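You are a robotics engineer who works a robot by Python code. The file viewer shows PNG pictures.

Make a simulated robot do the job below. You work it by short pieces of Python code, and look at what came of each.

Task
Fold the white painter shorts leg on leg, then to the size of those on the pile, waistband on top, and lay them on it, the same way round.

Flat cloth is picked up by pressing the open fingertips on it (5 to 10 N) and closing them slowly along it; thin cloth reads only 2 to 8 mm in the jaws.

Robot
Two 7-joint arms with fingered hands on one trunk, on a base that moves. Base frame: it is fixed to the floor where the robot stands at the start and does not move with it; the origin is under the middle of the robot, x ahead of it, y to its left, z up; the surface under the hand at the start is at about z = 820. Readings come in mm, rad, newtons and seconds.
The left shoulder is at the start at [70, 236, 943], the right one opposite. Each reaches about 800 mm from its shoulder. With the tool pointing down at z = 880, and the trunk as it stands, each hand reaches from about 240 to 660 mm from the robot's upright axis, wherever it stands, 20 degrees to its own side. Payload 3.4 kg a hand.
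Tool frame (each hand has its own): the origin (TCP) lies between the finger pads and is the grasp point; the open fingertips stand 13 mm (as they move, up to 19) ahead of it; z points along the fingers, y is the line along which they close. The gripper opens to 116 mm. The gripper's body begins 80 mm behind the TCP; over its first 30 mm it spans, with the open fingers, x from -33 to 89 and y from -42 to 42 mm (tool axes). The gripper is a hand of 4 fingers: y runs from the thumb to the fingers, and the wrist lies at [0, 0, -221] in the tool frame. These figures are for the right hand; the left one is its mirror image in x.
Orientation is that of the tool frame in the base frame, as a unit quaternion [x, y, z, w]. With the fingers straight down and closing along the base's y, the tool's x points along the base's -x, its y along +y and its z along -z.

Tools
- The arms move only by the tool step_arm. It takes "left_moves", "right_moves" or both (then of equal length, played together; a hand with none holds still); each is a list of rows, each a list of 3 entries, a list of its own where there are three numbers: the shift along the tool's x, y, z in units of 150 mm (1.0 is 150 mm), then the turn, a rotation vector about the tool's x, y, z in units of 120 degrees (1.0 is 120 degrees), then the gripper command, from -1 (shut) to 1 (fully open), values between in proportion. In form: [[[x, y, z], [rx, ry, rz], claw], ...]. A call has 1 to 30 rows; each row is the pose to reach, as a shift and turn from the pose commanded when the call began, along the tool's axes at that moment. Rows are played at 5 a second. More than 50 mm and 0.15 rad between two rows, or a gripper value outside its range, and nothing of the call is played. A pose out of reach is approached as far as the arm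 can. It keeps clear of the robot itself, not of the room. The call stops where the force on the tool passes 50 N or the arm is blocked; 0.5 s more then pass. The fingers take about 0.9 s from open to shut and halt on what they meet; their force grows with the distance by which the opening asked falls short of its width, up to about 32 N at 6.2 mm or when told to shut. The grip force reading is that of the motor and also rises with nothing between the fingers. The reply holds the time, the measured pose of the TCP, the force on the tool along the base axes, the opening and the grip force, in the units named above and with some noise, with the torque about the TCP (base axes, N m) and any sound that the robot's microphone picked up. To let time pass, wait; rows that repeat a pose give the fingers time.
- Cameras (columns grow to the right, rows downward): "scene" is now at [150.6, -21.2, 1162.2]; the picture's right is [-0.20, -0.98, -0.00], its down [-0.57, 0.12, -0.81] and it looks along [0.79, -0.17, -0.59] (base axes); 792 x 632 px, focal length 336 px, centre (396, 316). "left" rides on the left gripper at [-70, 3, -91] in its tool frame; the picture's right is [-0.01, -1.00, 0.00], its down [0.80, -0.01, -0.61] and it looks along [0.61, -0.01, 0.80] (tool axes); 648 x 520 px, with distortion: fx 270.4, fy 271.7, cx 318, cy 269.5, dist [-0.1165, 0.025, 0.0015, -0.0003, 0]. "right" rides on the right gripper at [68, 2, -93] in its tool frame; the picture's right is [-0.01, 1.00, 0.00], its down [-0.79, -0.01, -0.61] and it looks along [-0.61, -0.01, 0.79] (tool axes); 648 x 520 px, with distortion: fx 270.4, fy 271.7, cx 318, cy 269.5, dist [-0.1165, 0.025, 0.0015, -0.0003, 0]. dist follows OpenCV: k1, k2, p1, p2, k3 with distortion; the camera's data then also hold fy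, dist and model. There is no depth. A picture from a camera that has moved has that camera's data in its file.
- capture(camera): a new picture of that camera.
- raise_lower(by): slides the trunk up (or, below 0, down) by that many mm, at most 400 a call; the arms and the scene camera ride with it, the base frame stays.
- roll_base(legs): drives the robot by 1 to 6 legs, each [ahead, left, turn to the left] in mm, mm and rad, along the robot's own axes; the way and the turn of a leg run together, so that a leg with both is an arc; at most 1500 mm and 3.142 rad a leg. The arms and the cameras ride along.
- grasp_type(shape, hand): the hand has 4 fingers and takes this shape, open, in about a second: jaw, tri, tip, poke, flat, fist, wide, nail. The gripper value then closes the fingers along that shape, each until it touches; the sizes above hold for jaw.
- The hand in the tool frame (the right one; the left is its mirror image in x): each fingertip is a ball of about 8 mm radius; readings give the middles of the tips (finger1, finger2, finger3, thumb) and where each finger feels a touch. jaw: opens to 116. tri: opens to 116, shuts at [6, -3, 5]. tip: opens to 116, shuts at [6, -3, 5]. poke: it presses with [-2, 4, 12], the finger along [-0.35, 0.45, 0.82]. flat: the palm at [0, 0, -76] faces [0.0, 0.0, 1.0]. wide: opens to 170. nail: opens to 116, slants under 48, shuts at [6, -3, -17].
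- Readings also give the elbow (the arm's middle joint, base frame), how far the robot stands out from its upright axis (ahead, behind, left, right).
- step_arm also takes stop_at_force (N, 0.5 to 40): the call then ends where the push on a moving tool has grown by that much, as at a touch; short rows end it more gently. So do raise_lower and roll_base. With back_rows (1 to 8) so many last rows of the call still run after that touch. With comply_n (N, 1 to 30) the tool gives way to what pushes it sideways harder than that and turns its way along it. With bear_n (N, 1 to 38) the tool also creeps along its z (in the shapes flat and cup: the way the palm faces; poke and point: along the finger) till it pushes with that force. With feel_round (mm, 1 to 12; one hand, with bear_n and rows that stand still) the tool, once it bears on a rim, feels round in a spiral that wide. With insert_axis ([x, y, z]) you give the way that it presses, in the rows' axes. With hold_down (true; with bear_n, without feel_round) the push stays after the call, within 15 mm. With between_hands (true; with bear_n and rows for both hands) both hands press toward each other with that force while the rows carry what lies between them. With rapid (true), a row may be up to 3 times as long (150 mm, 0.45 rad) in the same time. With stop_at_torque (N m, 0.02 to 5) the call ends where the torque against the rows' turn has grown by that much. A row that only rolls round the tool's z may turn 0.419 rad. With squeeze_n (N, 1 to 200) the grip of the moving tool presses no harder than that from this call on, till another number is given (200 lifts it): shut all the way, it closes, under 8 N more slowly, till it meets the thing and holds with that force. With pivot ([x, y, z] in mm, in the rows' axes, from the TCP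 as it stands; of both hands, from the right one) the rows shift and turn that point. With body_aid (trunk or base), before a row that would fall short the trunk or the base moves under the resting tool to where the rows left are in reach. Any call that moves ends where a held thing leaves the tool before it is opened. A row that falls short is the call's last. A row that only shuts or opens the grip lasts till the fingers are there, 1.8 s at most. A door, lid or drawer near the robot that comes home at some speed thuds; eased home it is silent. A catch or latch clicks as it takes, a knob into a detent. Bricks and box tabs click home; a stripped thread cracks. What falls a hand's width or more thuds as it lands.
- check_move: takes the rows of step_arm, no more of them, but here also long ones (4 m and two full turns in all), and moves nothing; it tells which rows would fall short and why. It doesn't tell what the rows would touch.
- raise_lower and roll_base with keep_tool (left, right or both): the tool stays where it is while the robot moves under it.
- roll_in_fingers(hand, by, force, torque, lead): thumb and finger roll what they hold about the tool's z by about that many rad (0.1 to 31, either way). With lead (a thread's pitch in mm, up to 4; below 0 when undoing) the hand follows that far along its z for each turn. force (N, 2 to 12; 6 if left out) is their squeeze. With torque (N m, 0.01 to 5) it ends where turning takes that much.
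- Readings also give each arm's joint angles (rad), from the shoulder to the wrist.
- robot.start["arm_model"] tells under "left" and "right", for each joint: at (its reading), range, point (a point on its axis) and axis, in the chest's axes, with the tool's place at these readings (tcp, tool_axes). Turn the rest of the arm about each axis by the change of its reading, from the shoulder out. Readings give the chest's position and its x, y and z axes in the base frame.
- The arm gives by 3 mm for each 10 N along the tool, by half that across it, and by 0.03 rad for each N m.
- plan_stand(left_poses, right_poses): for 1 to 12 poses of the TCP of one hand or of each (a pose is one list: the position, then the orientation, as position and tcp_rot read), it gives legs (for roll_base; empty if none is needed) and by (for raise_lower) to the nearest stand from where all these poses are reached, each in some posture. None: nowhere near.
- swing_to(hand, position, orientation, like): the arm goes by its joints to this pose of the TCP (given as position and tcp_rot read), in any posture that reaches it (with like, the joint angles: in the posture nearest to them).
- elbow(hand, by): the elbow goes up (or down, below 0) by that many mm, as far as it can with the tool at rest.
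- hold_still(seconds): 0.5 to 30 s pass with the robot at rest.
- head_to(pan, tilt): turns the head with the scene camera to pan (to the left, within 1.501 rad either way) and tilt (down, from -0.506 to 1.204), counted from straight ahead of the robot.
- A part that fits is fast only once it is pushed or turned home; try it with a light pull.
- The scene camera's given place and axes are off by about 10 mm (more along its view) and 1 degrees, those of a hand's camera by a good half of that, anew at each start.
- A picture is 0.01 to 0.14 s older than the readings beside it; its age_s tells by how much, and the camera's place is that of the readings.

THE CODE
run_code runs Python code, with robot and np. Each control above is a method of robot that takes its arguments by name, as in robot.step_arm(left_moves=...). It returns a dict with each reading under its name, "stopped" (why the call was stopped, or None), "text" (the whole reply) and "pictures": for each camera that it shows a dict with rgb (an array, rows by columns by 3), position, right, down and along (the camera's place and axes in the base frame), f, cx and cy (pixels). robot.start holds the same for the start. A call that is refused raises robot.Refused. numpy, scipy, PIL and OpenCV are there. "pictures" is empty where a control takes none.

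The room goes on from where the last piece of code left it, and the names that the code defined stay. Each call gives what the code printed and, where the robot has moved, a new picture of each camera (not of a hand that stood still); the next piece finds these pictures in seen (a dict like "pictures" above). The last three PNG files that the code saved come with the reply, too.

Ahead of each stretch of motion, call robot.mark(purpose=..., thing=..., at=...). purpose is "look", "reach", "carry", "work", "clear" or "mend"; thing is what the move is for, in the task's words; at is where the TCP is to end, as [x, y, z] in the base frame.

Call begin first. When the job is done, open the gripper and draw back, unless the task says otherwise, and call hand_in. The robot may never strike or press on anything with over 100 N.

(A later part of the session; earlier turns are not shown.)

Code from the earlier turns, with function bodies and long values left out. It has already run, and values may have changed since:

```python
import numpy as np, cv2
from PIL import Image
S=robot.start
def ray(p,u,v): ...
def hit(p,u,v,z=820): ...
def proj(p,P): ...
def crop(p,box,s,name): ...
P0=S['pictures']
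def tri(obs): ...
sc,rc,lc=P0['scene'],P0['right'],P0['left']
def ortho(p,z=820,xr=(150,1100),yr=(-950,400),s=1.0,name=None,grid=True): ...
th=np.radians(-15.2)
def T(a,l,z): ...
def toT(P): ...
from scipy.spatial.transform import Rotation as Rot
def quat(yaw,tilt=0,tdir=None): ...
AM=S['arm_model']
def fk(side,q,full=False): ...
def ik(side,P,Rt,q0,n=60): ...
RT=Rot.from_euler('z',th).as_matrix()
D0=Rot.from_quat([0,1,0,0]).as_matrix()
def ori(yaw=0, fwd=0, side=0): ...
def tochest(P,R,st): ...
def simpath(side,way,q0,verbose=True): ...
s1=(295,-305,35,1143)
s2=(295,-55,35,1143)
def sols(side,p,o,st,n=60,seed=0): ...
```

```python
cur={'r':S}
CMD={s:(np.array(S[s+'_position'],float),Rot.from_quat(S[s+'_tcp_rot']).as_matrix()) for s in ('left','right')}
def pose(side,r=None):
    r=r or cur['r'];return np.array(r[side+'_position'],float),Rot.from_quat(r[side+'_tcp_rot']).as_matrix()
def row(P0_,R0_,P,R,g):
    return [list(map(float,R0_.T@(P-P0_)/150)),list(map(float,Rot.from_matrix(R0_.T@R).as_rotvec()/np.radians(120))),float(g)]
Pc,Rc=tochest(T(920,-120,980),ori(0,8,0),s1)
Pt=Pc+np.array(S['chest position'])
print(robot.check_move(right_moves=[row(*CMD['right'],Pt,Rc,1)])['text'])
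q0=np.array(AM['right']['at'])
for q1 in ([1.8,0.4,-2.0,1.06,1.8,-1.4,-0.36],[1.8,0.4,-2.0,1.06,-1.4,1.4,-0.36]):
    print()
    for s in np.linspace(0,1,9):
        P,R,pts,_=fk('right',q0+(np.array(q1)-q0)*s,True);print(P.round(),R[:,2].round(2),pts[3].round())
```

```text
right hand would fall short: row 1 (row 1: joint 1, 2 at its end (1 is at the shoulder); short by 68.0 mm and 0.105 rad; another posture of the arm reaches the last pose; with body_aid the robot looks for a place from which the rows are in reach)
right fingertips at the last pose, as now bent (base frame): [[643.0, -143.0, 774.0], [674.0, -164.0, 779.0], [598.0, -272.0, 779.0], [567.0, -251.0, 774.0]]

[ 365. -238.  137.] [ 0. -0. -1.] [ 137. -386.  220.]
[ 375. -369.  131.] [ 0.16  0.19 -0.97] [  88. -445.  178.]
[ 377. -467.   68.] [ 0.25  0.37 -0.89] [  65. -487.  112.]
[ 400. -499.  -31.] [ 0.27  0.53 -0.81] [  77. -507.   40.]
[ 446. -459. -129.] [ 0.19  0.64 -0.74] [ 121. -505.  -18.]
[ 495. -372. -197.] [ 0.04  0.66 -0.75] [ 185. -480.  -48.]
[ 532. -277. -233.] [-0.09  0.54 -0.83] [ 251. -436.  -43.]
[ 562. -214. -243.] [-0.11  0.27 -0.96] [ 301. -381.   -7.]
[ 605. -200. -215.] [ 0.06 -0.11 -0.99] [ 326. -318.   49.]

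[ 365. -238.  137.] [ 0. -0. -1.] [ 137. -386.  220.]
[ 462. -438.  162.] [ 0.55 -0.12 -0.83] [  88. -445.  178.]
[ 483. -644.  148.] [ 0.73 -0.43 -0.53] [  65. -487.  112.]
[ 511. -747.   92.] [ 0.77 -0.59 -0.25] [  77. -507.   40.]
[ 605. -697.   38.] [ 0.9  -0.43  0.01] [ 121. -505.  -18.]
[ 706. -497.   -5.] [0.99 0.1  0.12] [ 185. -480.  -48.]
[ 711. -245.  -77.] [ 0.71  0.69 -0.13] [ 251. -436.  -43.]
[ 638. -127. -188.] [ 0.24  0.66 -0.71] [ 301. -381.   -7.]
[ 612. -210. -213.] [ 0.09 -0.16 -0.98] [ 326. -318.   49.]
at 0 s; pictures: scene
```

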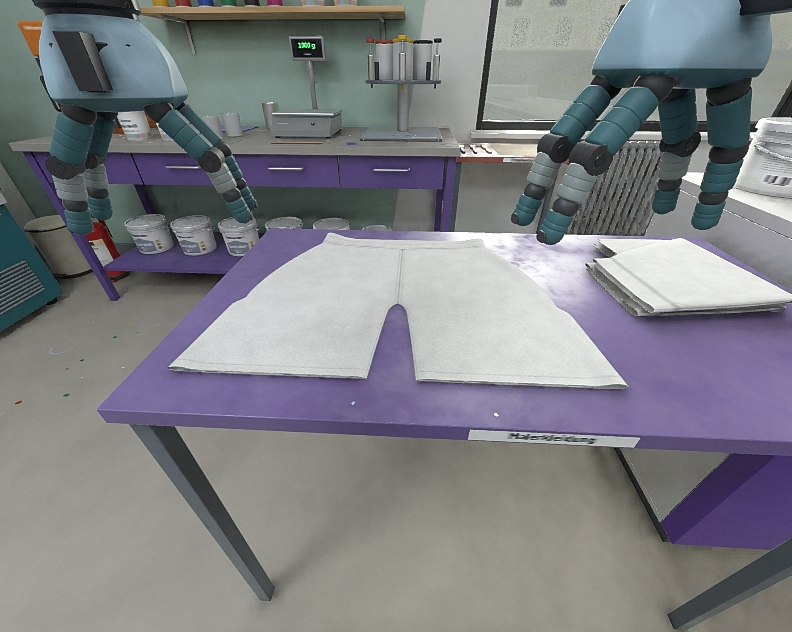

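```python
def show(r,keys=('position','wrist_force','finger_gap','finger_force')):
    cur['r']=r
    print('t',r.get('clock'),'stopped:',r['stopped'],'| base',r.get('robot x, y, heading'),'chest z',r.get('chest position',[0,0,0])[2])
    for s in ('left','right'):
        if s+'_position' in r:
            print(' ',s,'T',toT(r[s+'_position']),'F',r.get(s+'_wrist_force'),'gap',r.get(s+'_finger_gap'),'grip',r.get(s+'_finger_force'),'q',np.round(r.get(s+'_joint angles'),2))
    return r
def stand():
    x,y,h=cur['r']['robot x, y, heading'];p=toT([x,y,0]);return p[0],p[1],np.degrees(h-th),cur['r']['chest position'][2]
def leg_to(a,l,psi):
    x,y,h=cur['r']['robot x, y, heading'];P=T(a,l,0)[:2]-[x,y];d=th+np.radians(psi)-h
    c,s=np.cos(h),np.sin(h);p=np.array([c*P[0]+s*P[1],-s*P[0]+c*P[1]])
    if abs(d)>1e-4:
        V=np.array([[np.sin(d)/d,-(1-np.cos(d))/d],[(1-np.cos(d))/d,np.sin(d)/d]]);p=np.linalg.solve(V,p)
    return [float(p[0]),float(p[1]),float(d)]
robot.mark(purpose='reach',thing='white painter shorts, right leg',at=list(T(920,-120,900)))
show(robot.raise_lower(by=200))
lg=leg_to(295,-305,35);print(lg)
r=show(robot.roll_base(legs=[lg]));print(stand())
r=show(robot.head_to(pan=-0.40,tilt=1.0))
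print(r['text'])
```

```text
t 3.0 stopped: None | base [3.6, 0.2, -0.002] chest z 1143.1
  left T [ 459.8  250.  1261. ] F [-0.8, 0.0, -0.3] gap 115.8 grip 0.1 q [ 2.4   0.1  -2.07  0.66 -0.77  2.   -1.04]
  right T [ 420.3 -133.9 1277.5] F [-0.1, -0.2, -0.1] gap 115.8 grip 0.0 q [-0.23  2.48  0.89  1.48  2.49 -1.97 -0.93]
[135.2618792785678, -402.8055466782763, 0.34757519189487723]
t 6.1 stopped: None | base [202.2, -375.8, 0.349] chest z 1143.1
  left T [ 643.2   80.9 1261.9] F [-1.5, 0.0, 0.0] gap 115.8 grip 0.0 q [ 2.4   0.09 -2.07  0.64 -0.77  2.01 -1.05]
  right T [ 736.3 -293.4 1277.8] F [-0.1, -0.1, 0.2] gap 115.8 grip 0.1 q [-0.23  2.48  0.89  1.48  2.49 -1.97 -0.93]
(np.float64(293.7), np.float64(-309.6), np.float64(35.19622705006572), 1143.1)
t 7.4 stopped: None | base [202.2, -375.9, 0.349] chest z 1143.1
  left T [ 642.2   81.6 1262. ] F [-0.3, -0.6, 0.3] gap 115.8 grip 0.0 q [ 2.4   0.09 -2.07  0.65 -0.77  2.01 -1.05]
  right T [ 735.3 -292.7 1278.2] F [0.3, 0.0, 0.1] gap 115.8 grip 0.0 q [-0.23  2.48  0.89  1.48  2.49 -1.97 -0.93]
clock: 7.4
left_position: [641.1, -89.6, 1262.0]
left_tcp_rot: [-0.173, 0.985, 0.0, 0.0]
left_wrist_force: [-0.3, -0.6, 0.3]
left_wrist_torque: [0.12, -0.04, 0.0]
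left_finger_gap: 115.8
left_finger_force: 0.0
left_shape: jaw
left_fingertips: [[-19.0, 65.7, 4.5], [19.3, 65.8, 4.9], [18.7, -66.2, 5.5], [-18.4, -65.7, 5.5]]
left_joint angles: [2.398, 0.094, -2.068, 0.646, -0.768, 2.011, -1.047]
left_elbow: [373.0, -63.0, 1336.0]
right_position: [632.8, -475.2, 1278.2]
right_tcp_rot: [-0.173, 0.985, 0.001, -0.001]
right_wrist_force: [0.3, 0.0, 0.1]
right_wrist_torque: [0.0, 0.04, 0.0]
right_finger_gap: 115.8
right_finger_force: 0.0
right_shape: jaw
right_fingertips: [[18.0, 66.6, 5.0], [-18.5, 65.9, 5.3], [-19.6, -65.8, 5.8], [20.1, -65.6, 5.3]]
right_joint angles: [-0.23, 2.477, 0.887, 1.482, 2.494, -1.969, -0.929]
right_elbow: [466.0, -693.0, 1362.0]
trunk travel left (down, up): [-650.0, 290.0]
robot x, y, heading: [202.2, -375.9, 0.349]
stands out: [600.0, 260.0, 310.0, 460.0]
chest position: [205.9, -375.8, 1143.1]
chest axes: [[0.9404, 0.34, -0.0025], [-0.34, 0.9404, 0.0007], [0.0026, 0.0002, 1.0]]
head pan, tilt: [-0.4, 1.0]
at 7 s; pictures: scene, right, left
```

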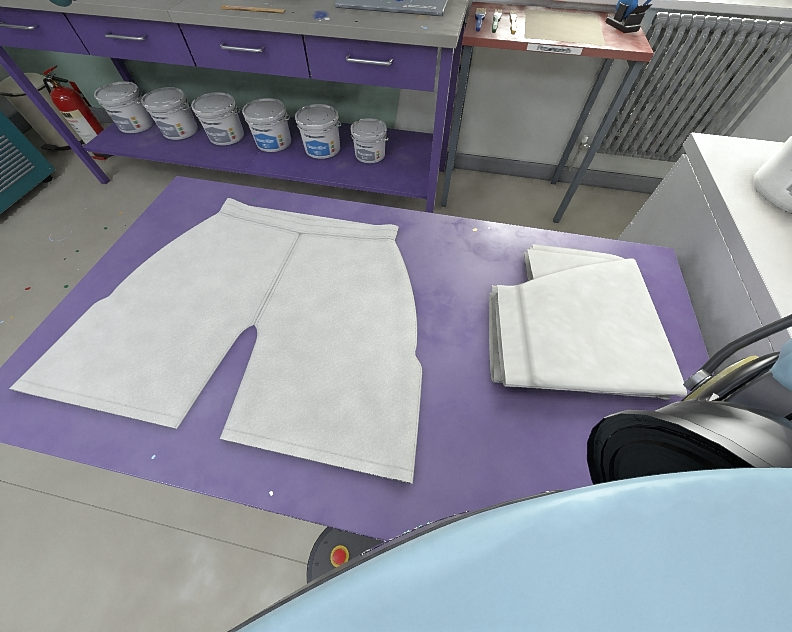

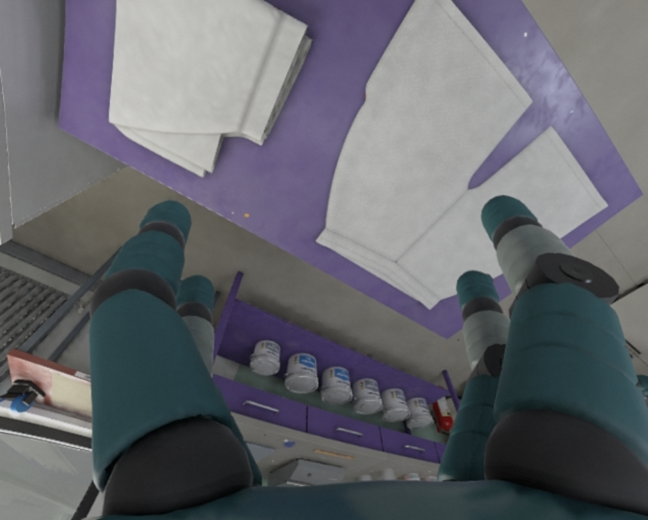

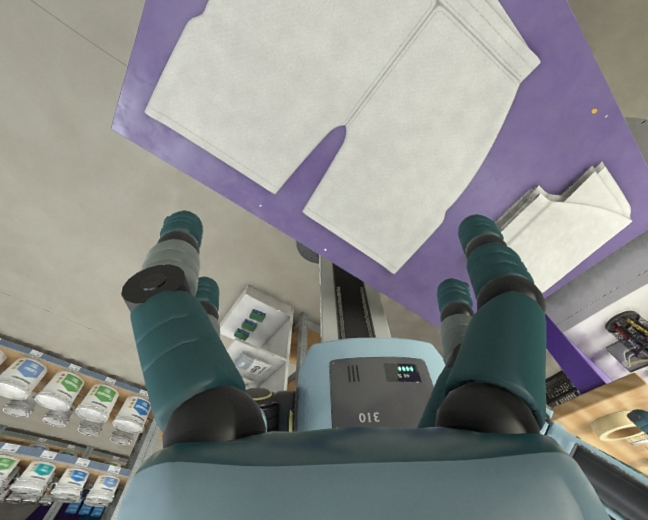

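```python
P1={k:dict(v) for k,v in seen.items()}
crop(P1['scene'],(470,225,710,415),6,'a.png')
crop(P1['right'],(90,0,330,190),6,'b.png')
crop(P1['left'],(480,140,648,300),7,'c.png')
```

```text
at 7 s; pictures: a.png, b.png, c.png
```

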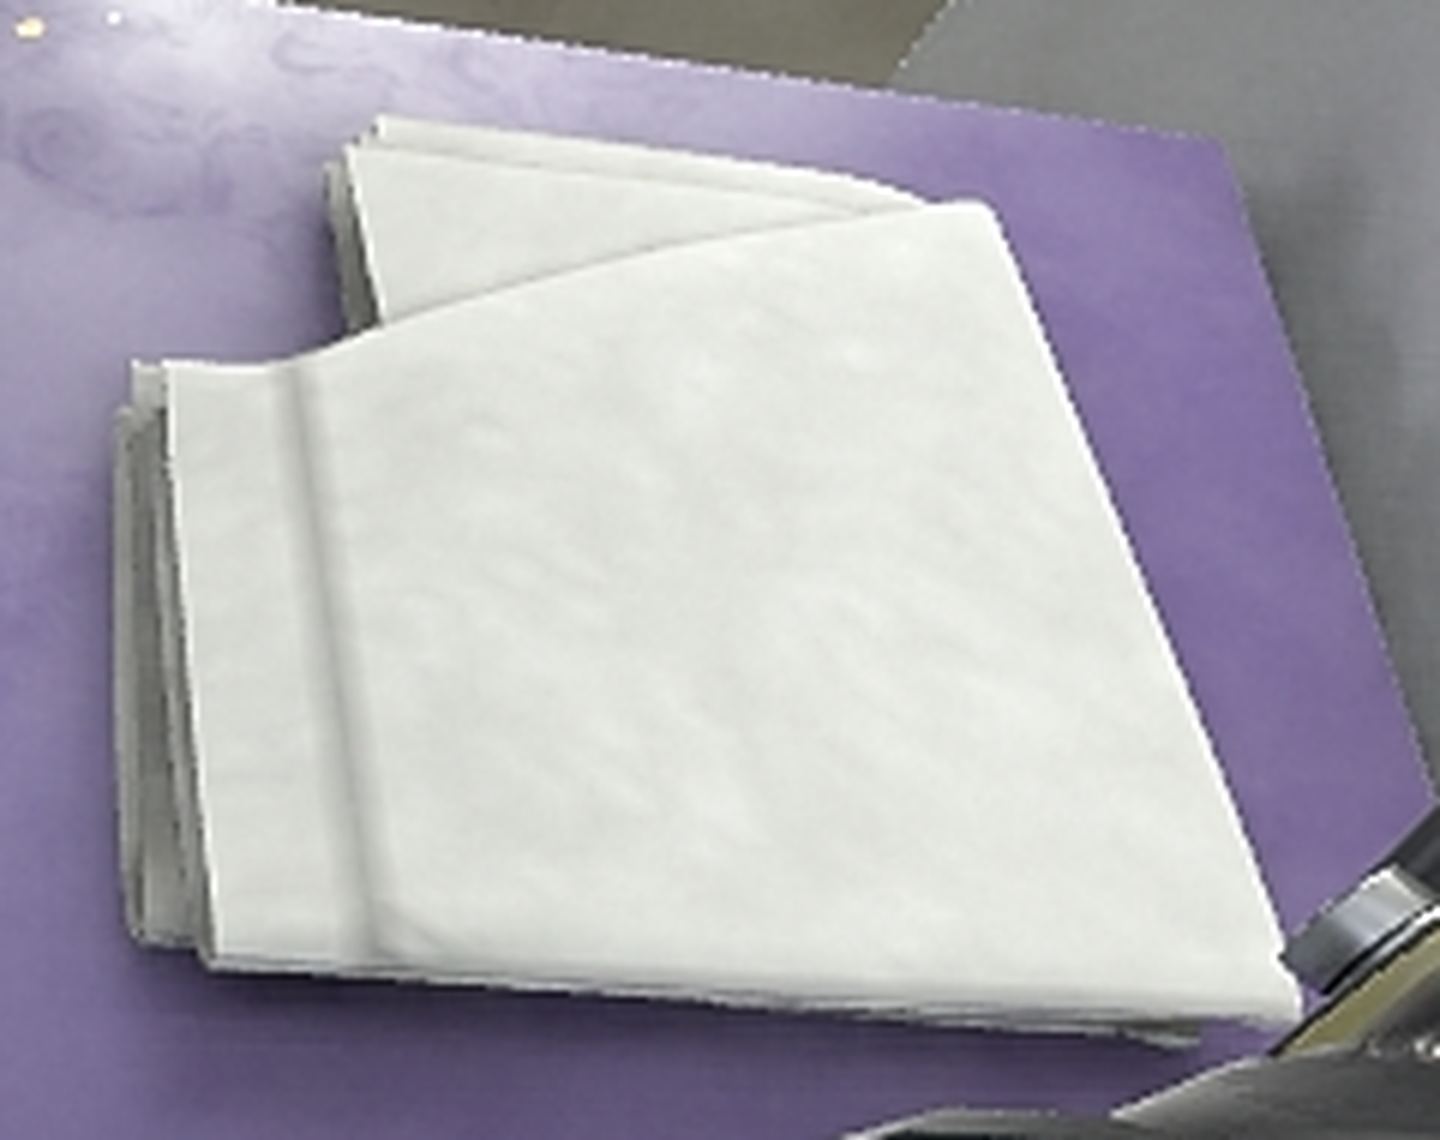

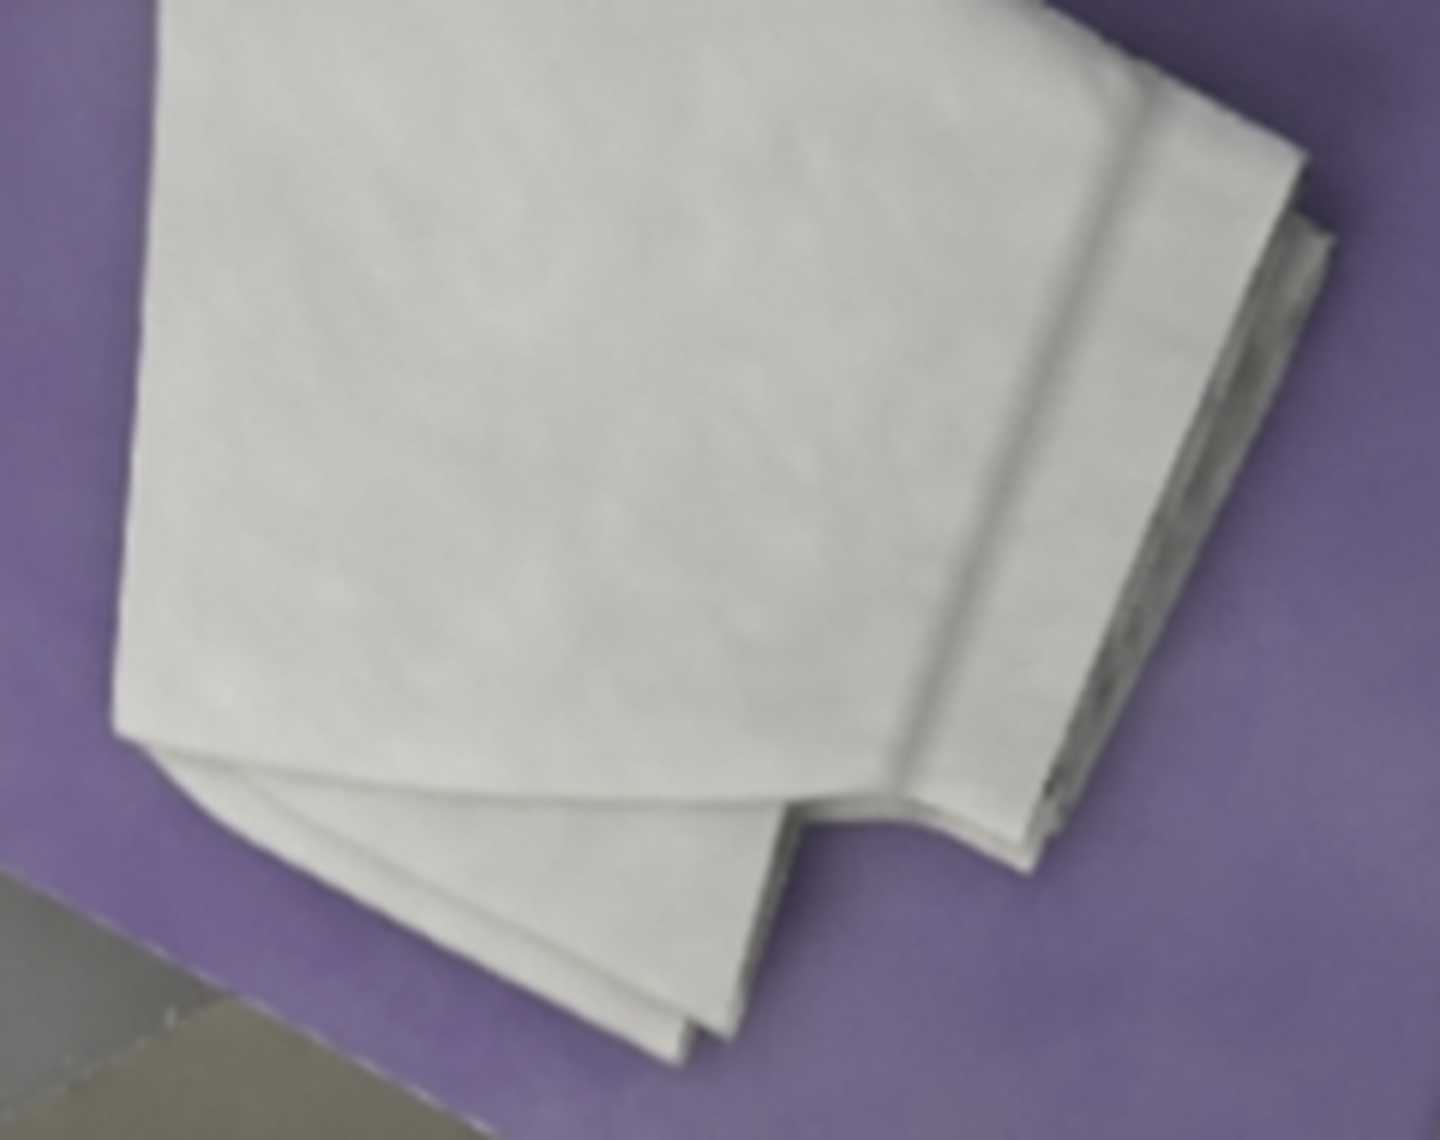

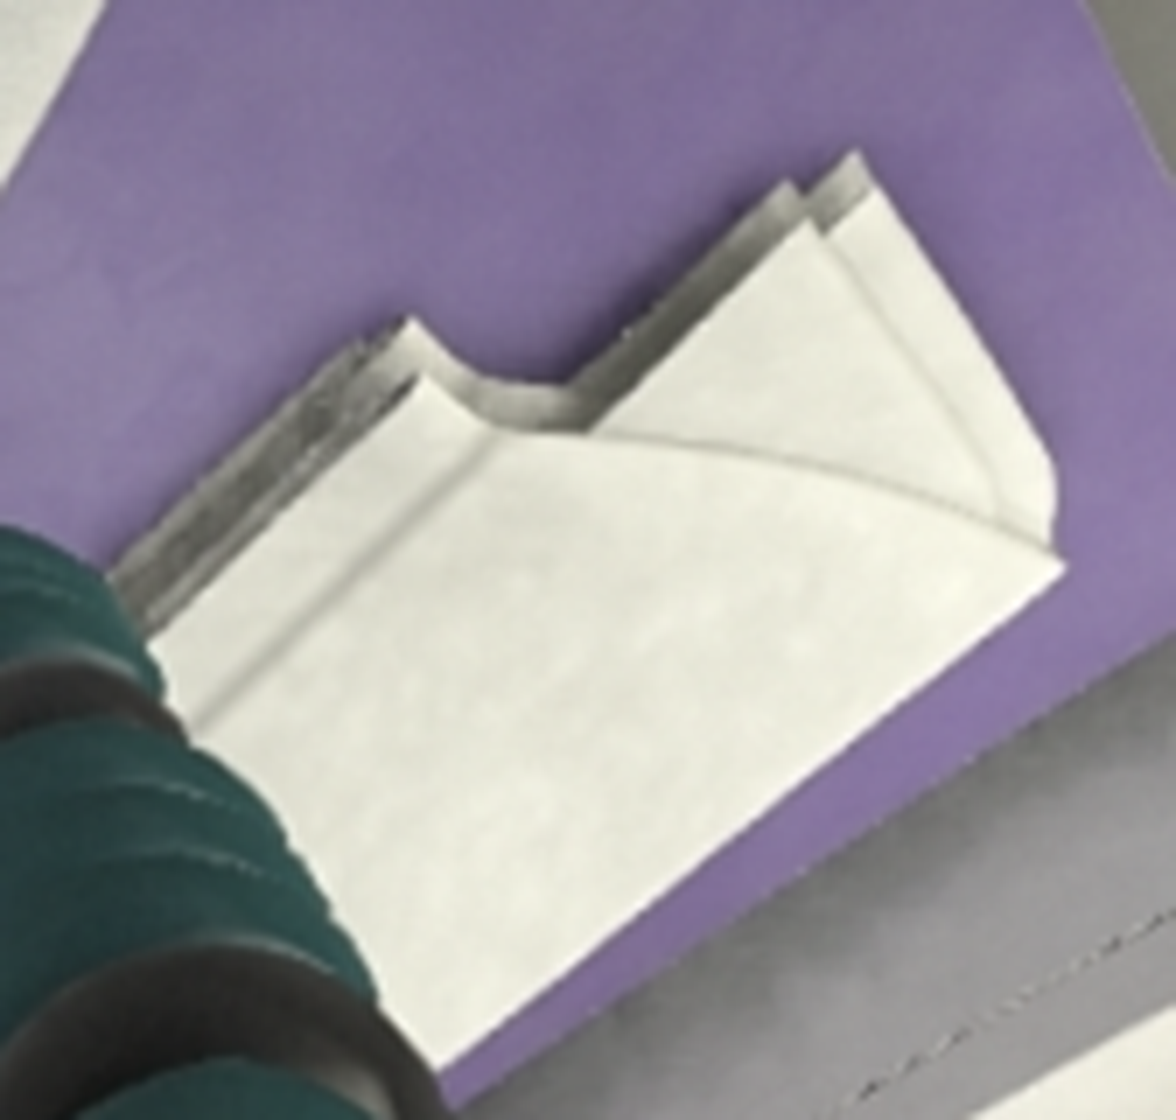

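```python
from scipy.optimize import least_squares
s1c,r1c,l1c=P1['scene'],P1['right'],P1['left']
za=lambda u,v:(470+u/6-.5+.083,225+v/6-.5+.083)
zb_=lambda u,v:(90+u/6-.42,v/6-.42)
zc=lambda u,v:(480+u/7-.43,140+v/7-.43)
def blob(p,u,v,w=4):
    g=p['rgb'].astype(float)[...,1];u0,v0=int(round(u)),int(round(v));W=g[v0-w:v0+w+1,u0-w:u0+w+1];W=np.clip(W-np.median(W)-0.3*(W.max()-np.median(W)),0,None)
    yy,xx=np.mgrid[-w:w+1,-w:w+1];return u0+(W*xx).sum()/W.sum(),v0+(W*yy).sum()/W.sum()
def B(n,p,u,v):return (n,p,*blob(p,u,v))
OBS={
'white':([B('scene',sc,496,414),B('right',rc,356.5,153.6),B('left',lc,524.7,239.6),B('scene',s1c,270.5,493),B('right',r1c,525,34),B('left',l1c,325,250)],820),
'blue':([B('scene',sc,352.7,402.7),B('right',rc,475.7,196.8),B('left',lc,429,200.3),B('scene',s1c,153,456.5),B('left',l1c,260,205.5)],820),
'orange':([B('scene',s1c,475,229.5),B('right',r1c,246.5,215),B('left',l1c,594,111)],820),
'crotch':([('scene',sc,398,303.7),('right',rc,384,307.5),('left',lc,582,7),('scene',s1c,254,324),('right',r1c,469,189),('left',l1c,344,125)],None),
'Rout':([('scene',sc,628,387),('right',rc,205,160),('scene',s1c,413,483),('left',l1c,394,274)],None),
'Rin':([('scene',sc,416.7,380.5),('right',rc,413,209.5),('left',lc,496,191),('scene',s1c,220,438),('right',r1c,532,101),('left',l1c,302.5,211)],None),
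'Lin':([('scene',sc,367,378),('right',rc,454,221.5),('left',lc,454,175),('scene',s1c,177.5,428.5),('right',r1c,551,127),('left',l1c,276,193.5)],None),
'Lout':([('scene',sc,168,367.5),('left',lc,230,104),('scene',s1c,9.5,388),('right',r1c,608,205),('left',l1c,144.5,112)],None),
'wL':([('scene',sc,328,233),('right',rc,407,402),('scene',s1c,228,197.5),('right',r1c,430,309.5)],None),
'wR':([('scene',sc,481,239),('right',rc,256.5,381),('scene',s1c,397.5,225.5),('right',r1c,316,241),('left',l1c,541,62)],None),
'tNL':([('scene',sc,97,409),('right',rc,638,235),('left',lc,184,152),('right',r1c,642,195),('left',l1c,111,127)],820),
'tFL':([('scene',sc,269,229),('scene',s1c,175.5,176),('right',r1c,446,338)],820),
'tFR':([('scene',sc,700,238),('scene',s1c,673,248),('right',r1c,58,124)],820),
'pile_band_far':([('scene',s1c,*za(166,362)),('right',r1c,*zb_(1022,845)),('left',l1c,*zc(422,375)),('scene',sc,560+205/6,200+356/6)],None),
'pile_band_near':([('scene',s1c,*za(215,960)),('right',r1c,*zb_(1308,155)),('scene',sc,560+565/6,200+660/6)],None),
'pile_fold_far':([('scene',s1c,*za(990,207)),('right',r1c,*zb_(115,735)),('left',l1c,*zc(1066,567)),('scene',sc,560+735/6,200+230/6)],None),
'pile_hem':([('scene',s1c,*za(347,148)),('right',r1c,*zb_(730,1035)),('left',l1c,*zc(808,218))],None),
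}
def corr(p,x):
    M=np.stack([p['right'],p['down'],p['along']],1);M2=M@Rot.from_rotvec(x[3:]).as_matrix()
    q=dict(p);q['position']=np.array(p['position'])+M@x[:3];q['right'],q['down'],q['along']=M2.T;return q
names=['scene','right','left']
def solve(OBS):
    keys=list(OBS);X0=np.array([tri([o[1:] for o in OBS[k][0]])[0] for k in keys])
    def res(x):
        c={n:x[6*i:6*i+6] for i,n in enumerate(names)};X=x[18:].reshape(-1,3);out=[]
        for n in names:
            s=1 if n=='scene' else .55;out+=list(c[n][:3]/(7*s))+list(c[n][3:]/(0.012*s))
        for k,P in zip(keys,X):
            for n,p,u,v in OBS[k][0]: out+=list((proj(corr(p,c[n]),P)[0]-[u,v])/0.7)
            if OBS[k][1]: out.append((P[2]-OBS[k][1])/2)
        return np.array(out)
    o=least_squares(res,np.r_[np.zeros(18),X0.ravel()],loss='soft_l1',x_scale=np.r_[np.tile([5,5,5,.01,.01,.01],3),np.full(X0.size,5)])
    print('rms',np.sqrt(np.mean(o.fun**2)))
    return {n:o.x[6*i:6*i+6] for i,n in enumerate(names)},dict(zip(keys,o.x[18:].reshape(-1,3)))
CAL,PT=solve(OBS)
for n in names:print(n,CAL[n].round(4))
for k in PT:print(k,toT(PT[k]))
def C(n,src=None): return corr((src or seen)[n],CAL[n])
def orthoT(p,z=825,ar=(330,1030),lr=(-760,440),s=1.2,name=None,marks=()):
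    q=dict(p)
    for k in ('position','right','down','along'):q[k]=RT.T@np.array(p[k])
    im=ortho(q,z,ar,lr,s)
    for a,l in marks: cv2.circle(im,(int((lr[1]-l)*s),int((ar[1]-a)*s)),4,(0,160,0),1)
    if name:Image.fromarray(im).save(name)
    return im
orthoT(C('scene',P1),826,name='a.png');orthoT(C('scene',P1),PT['pile_band_far'][2],ar=(560,1020),lr=(-760,-280),s=2,name='b.png');orthoT(C('left',P1),826,name='c.png');
```

```text
rms 0.7099331591747062
scene [-4.3010e-01 -3.8456e+00  3.1802e+00  3.9000e-03  8.9000e-03  3.6000e-03]
right [-1.20875e+01  1.06400e+00  3.89040e+00  1.30000e-03 -3.20000e-03
  9.10000e-03]
left [-2.5750e+00  1.3128e+00 -8.9756e+00  5.4000e-03  8.7000e-03 -2.3000e-03]
white [429.  -91.9 820.2]
blue [437.7  88.9 820.2]
orange [ 991.9 -320.   820.1]
crotch [667.8  41.8 823.6]
Rout [ 478.7 -275.1  826.2]
Rin [479.5   7.  822.8]
Lin [479.8  75.5 823. ]
Lout [480.7 357.6 827.8]
wL [958.1 230.8 838.5]
wR [ 956.9 -156.5  831.5]
tNL [412.6 410.7 819. ]
tFL [1027.3  412.4  818.5]
tFR [1020.  -728.4  820.7]
pile_band_far [ 828.6 -368.4  844.4]
pile_band_near [ 637.2 -388.6  845.4]
pile_fold_far [ 944.9 -623.2  848. ]
pile_hem [ 934.6 -422.7  842. ]
at 7 s; pictures: a.png, b.png, c.png
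```

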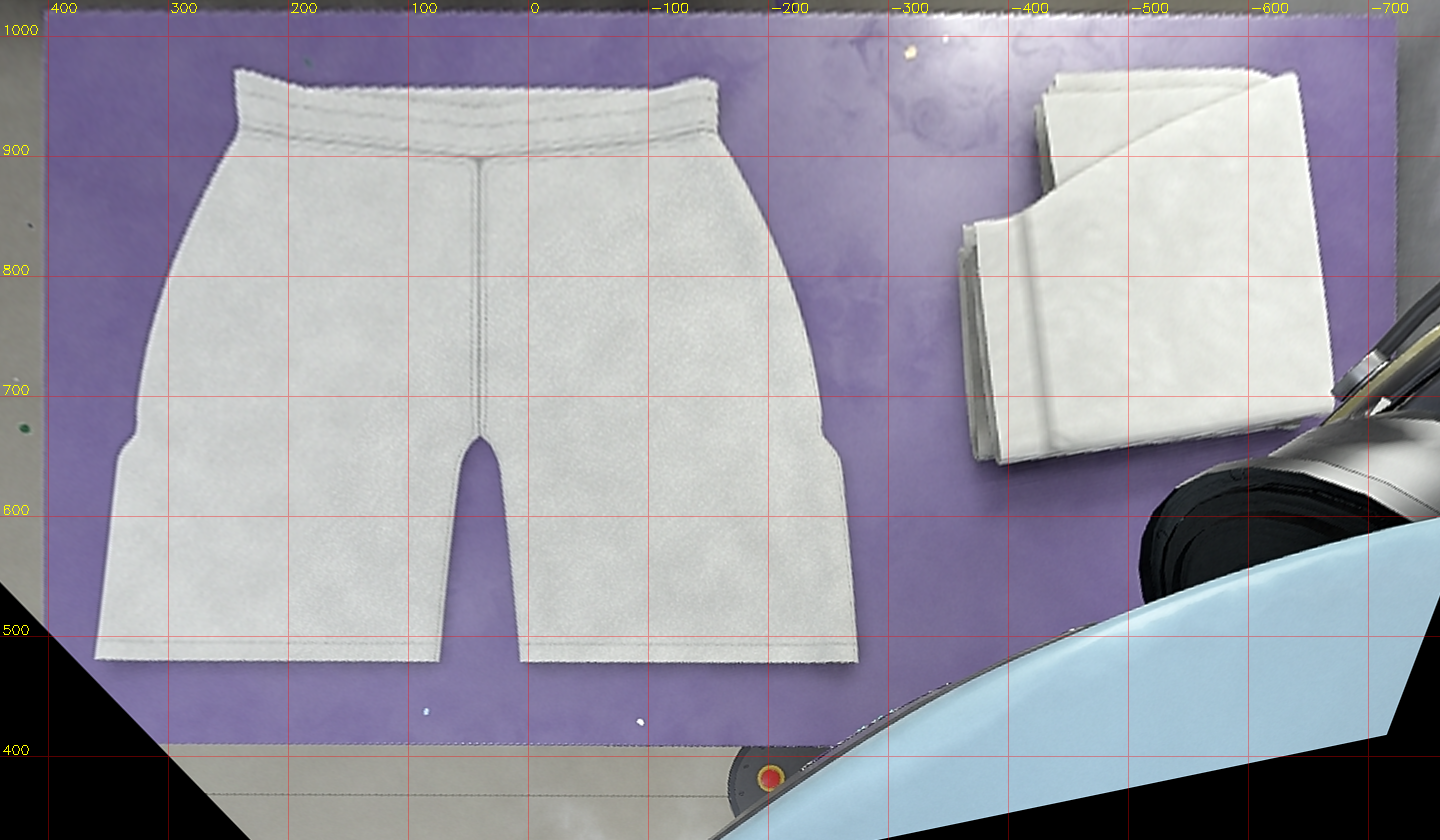

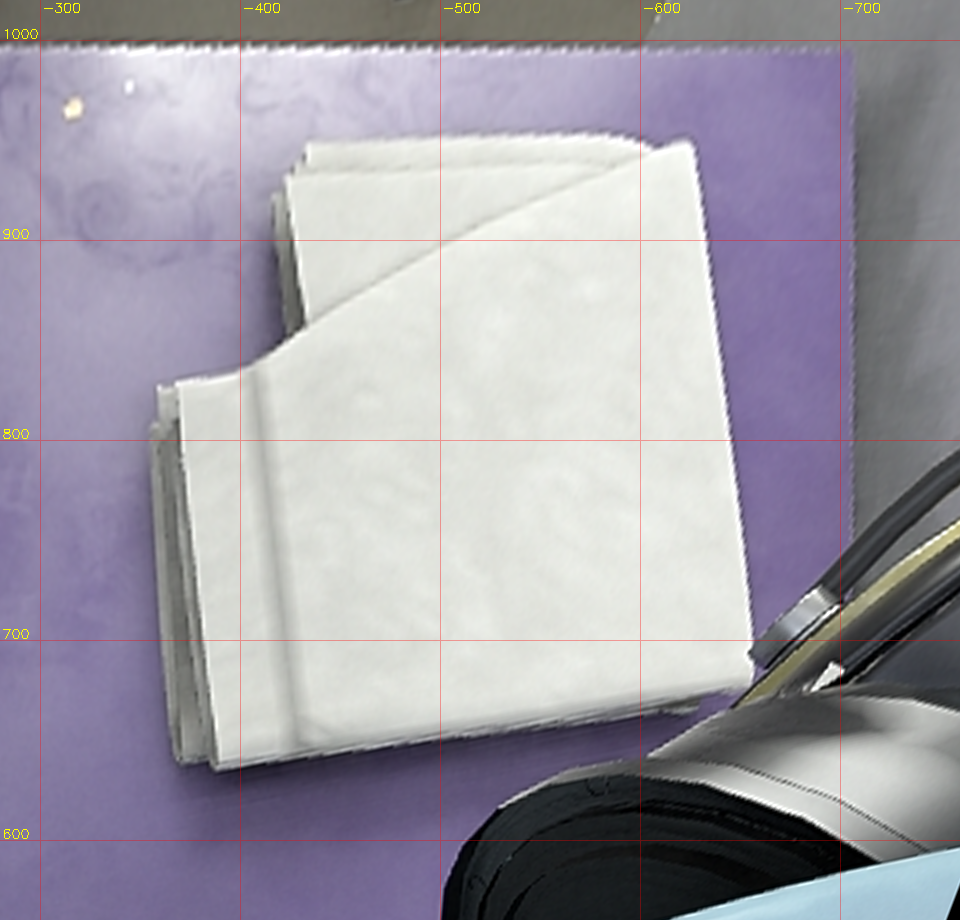

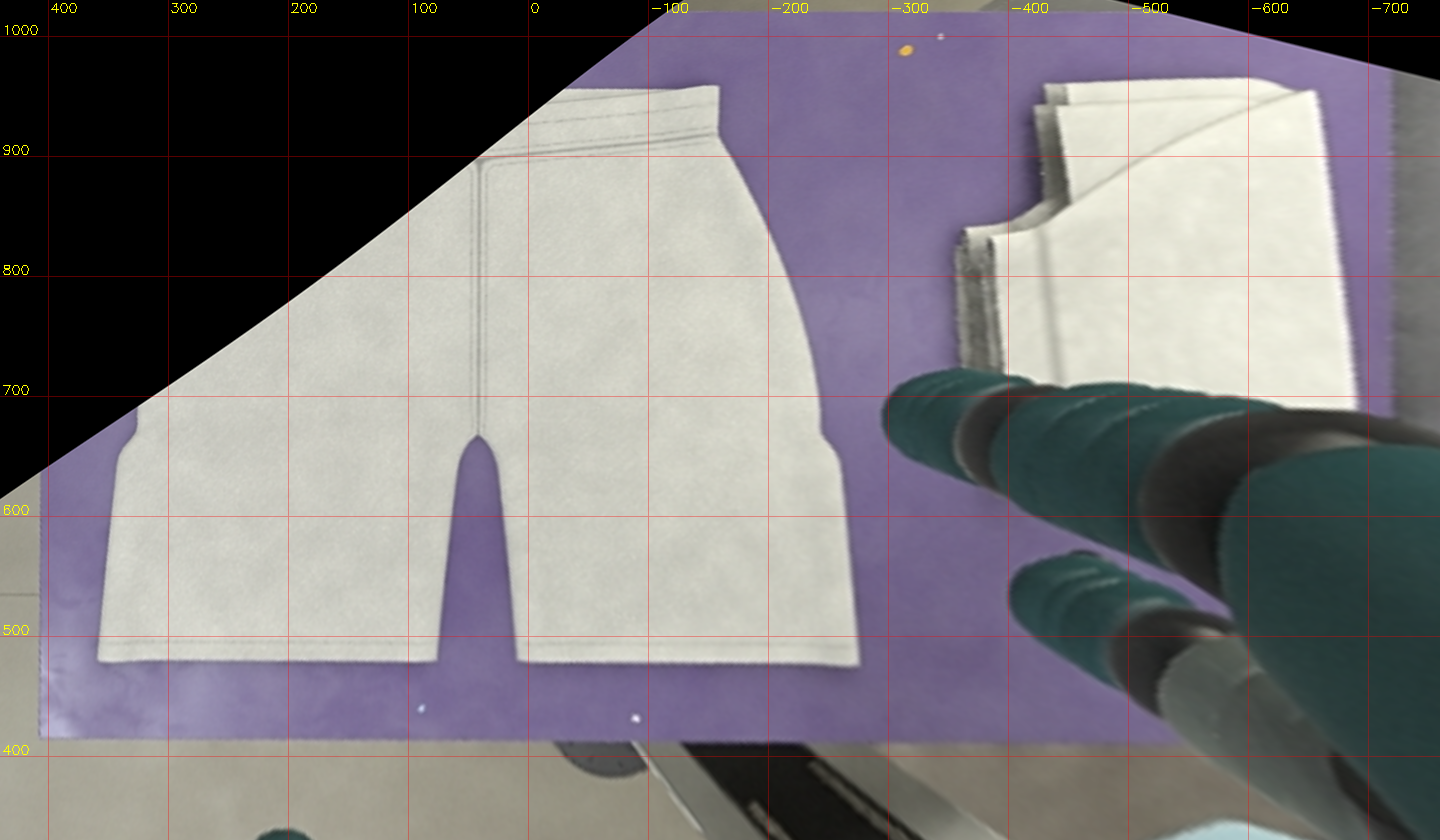

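```python
from scipy.interpolate import PchipInterpolator
from scipy.spatial.transform import Slerp
def gc(gap): return float(np.clip(gap/58-1,-1,1))
GAP={'left':116.,'right':116.}
def sync(sides=('left','right')):
    for s in sides: CMD[s]=pose(s)
def plan(side,way,n,ease=True):
    # way: list of (pos_T, ori tuple or matrix, gap[, time fraction])
    P0_,R0_=CMD[side]
    Ps=[P0_]+[T(*w[0]) for w in way];Rs=[R0_]+[(ori(*w[1]) if not isinstance(w[1],np.ndarray) else w[1]) for w in way];Gs=[GAP[side]]+[w[2] for w in way]
    if len(way[0])>3: ts=np.r_[0,[w[3] for w in way]]
    else:
        d=[max(np.linalg.norm(Ps[i+1]-Ps[i]),300*Rot.from_matrix(Rs[i].T@Rs[i+1]).magnitude(),1) for i in range(len(way))];ts=np.r_[0,np.cumsum(d)]
    ts=ts/ts[-1];u=np.arange(1,n+1)/n
    if ease:u=0.5*u+0.5*(1-np.cos(np.pi*u))/2
    u=np.clip(u,0,1)
    Pp=PchipInterpolator(ts,np.array(Ps))(u);Rr=Slerp(ts,Rot.from_matrix(np.array(Rs)))(u).as_matrix();G=np.interp(u,ts,Gs)
    return [row(P0_,R0_,p,r_,gc(g)) for p,r_,g in zip(Pp,Rr,G)],(Pp[-1],Rr[-1],G[-1])
def go(n,left=None,right=None,ease=True,check=False,hold=0,**kw):
    a={};end={}
    for s,w in (('left',left),('right',right)):
        if w: a[s+'_moves'],end[s]=plan(s,w,n,ease);a[s+'_moves']+=[a[s+'_moves'][-1]]*hold
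    c=robot.check_move(**a)['text']
    if check: print(c);return
    if 'short' in c and not kw.pop('force',False): print('NOT PLAYED',c);return None
    kw.pop('force',None)
    r=show(robot.step_arm(**a,**kw))
    for s in end:
        GAP[s]=end[s][2]
        CMD[s]=end[s][:2] if (not r['stopped'] and 'bear_n' not in kw) else pose(s,r)
    return r
def tips(side,r=None):
    r=r or cur['r'];P,R=pose(side,r);return np.array([toT(P+R@np.array(t)) for t in r[side+'_fingertips']])
sync()
robot.mark(purpose='reach',thing='white painter shorts, right end of the waistband',at=list(T(924,-130,835)))
r=show(robot.swing_to(hand='right',position=list(T(915,-140,975)),orientation=list(Rot.from_matrix(ori(0,6,4)).as_quat()),like=[1.85,0.42,-1.95,1.0,1.75,-1.45,-0.36]))
sync(('right',))
print(r['right_elbow'])
go(16,left=[((535,-200,960),(0,0,3),70),((513,-246,865),(0,0,4),52)],right=[((924,-131,870),(0,4,4),52)],check=True)
```

```text
t 11.7 stopped: None | base [202.2, -375.9, 0.349] chest z 1143.1
  left T [ 642.3   81.9 1262.2] F [-0.5, -0.3, -0.2] gap 115.8 grip 0.0 q [ 2.4   0.1  -2.06  0.65 -0.77  2.01 -1.04]
  right T [ 915.2 -140.   974.5] F [1.1, 1.3, 2.3] gap 115.8 grip 0.1 q [ 1.82  0.59 -1.82  1.22  1.73 -1.44 -0.35]
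[616.0, -614.0, 1197.0]
every row is in reach
left fingertips at the last pose, as now bent (base frame): [[465.0, -313.0, 865.0], [428.0, -303.0, 865.0], [394.0, -430.0, 856.0], [430.0, -440.0, 856.0]]
right fingertips at the last pose, as now bent (base frame): [[856.0, -300.0, 869.0], [893.0, -310.0, 871.0], [858.0, -437.0, 862.0], [822.0, -427.0, 860.0]]
at 12 s; pictures: scene, right
```

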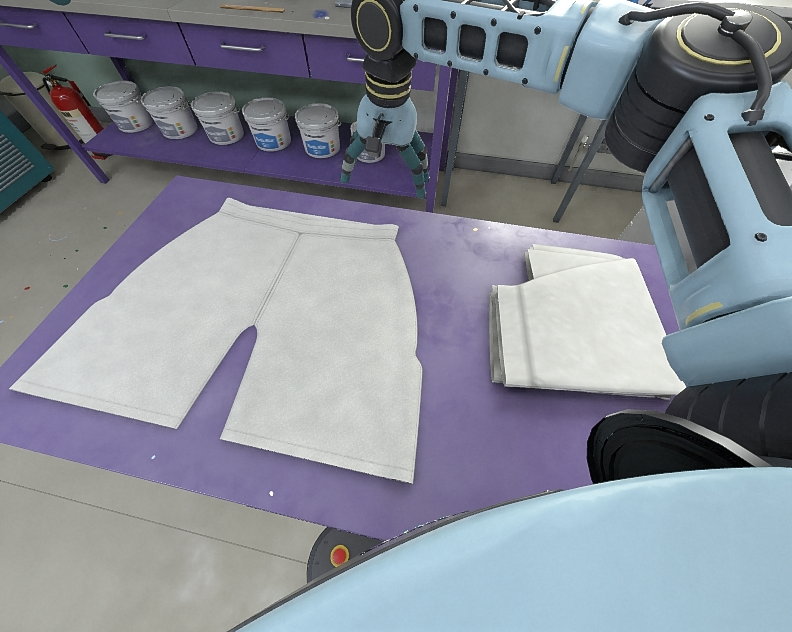

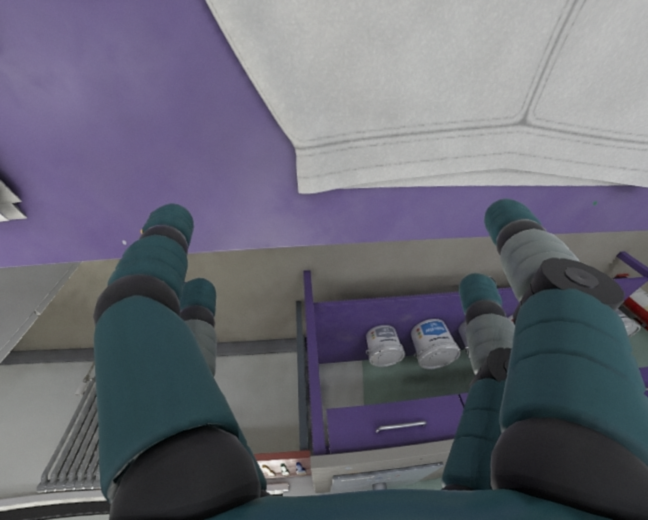

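```python
P2={k:dict(v) for k,v in seen.items()}
def over(n,name,src=None,r=None,s=2,sides=None):
    src=src or seen;r=r or cur['r']
    im=cv2.resize(src[n]['rgb'],None,fx=s,fy=s,interpolation=cv2.INTER_CUBIC)
    for side in (sides or ([n] if n!='scene' else ['left','right'])):
        P,R=pose(side,r)
        for t in r[side+'_fingertips']:
            X=P+R@np.array(t)
            for p,col in ((src[n],(255,0,0)),(C(n,src),(0,255,0))):
                uv=(proj(p,X)[0]+.5)*s;rad=8*p['f']/((X-p['position'])@p['along'])*s
                if rad>0:cv2.circle(im,tuple(int(x) for x in uv),int(rad),col,1)
    Image.fromarray(im).save(name)
over('right','a.png')
over('left','b.png',src=P0,r=S)
over('scene','c.png',sides=['right'])
print(toT(hit(seen['right'],299,194,831)),toT(hit(C('right'),299,194,831)))
print(toT(hit(seen['right'],526,123,824)),toT(hit(C('right'),526,123,824)))
```

```text
[ 954.8 -147.3  831. ] [ 956.1 -159.3  831. ]
[892.4  57.1 824. ] [896.5  43.6 824. ]
at 12 s; pictures: a.png, b.png, c.png
```

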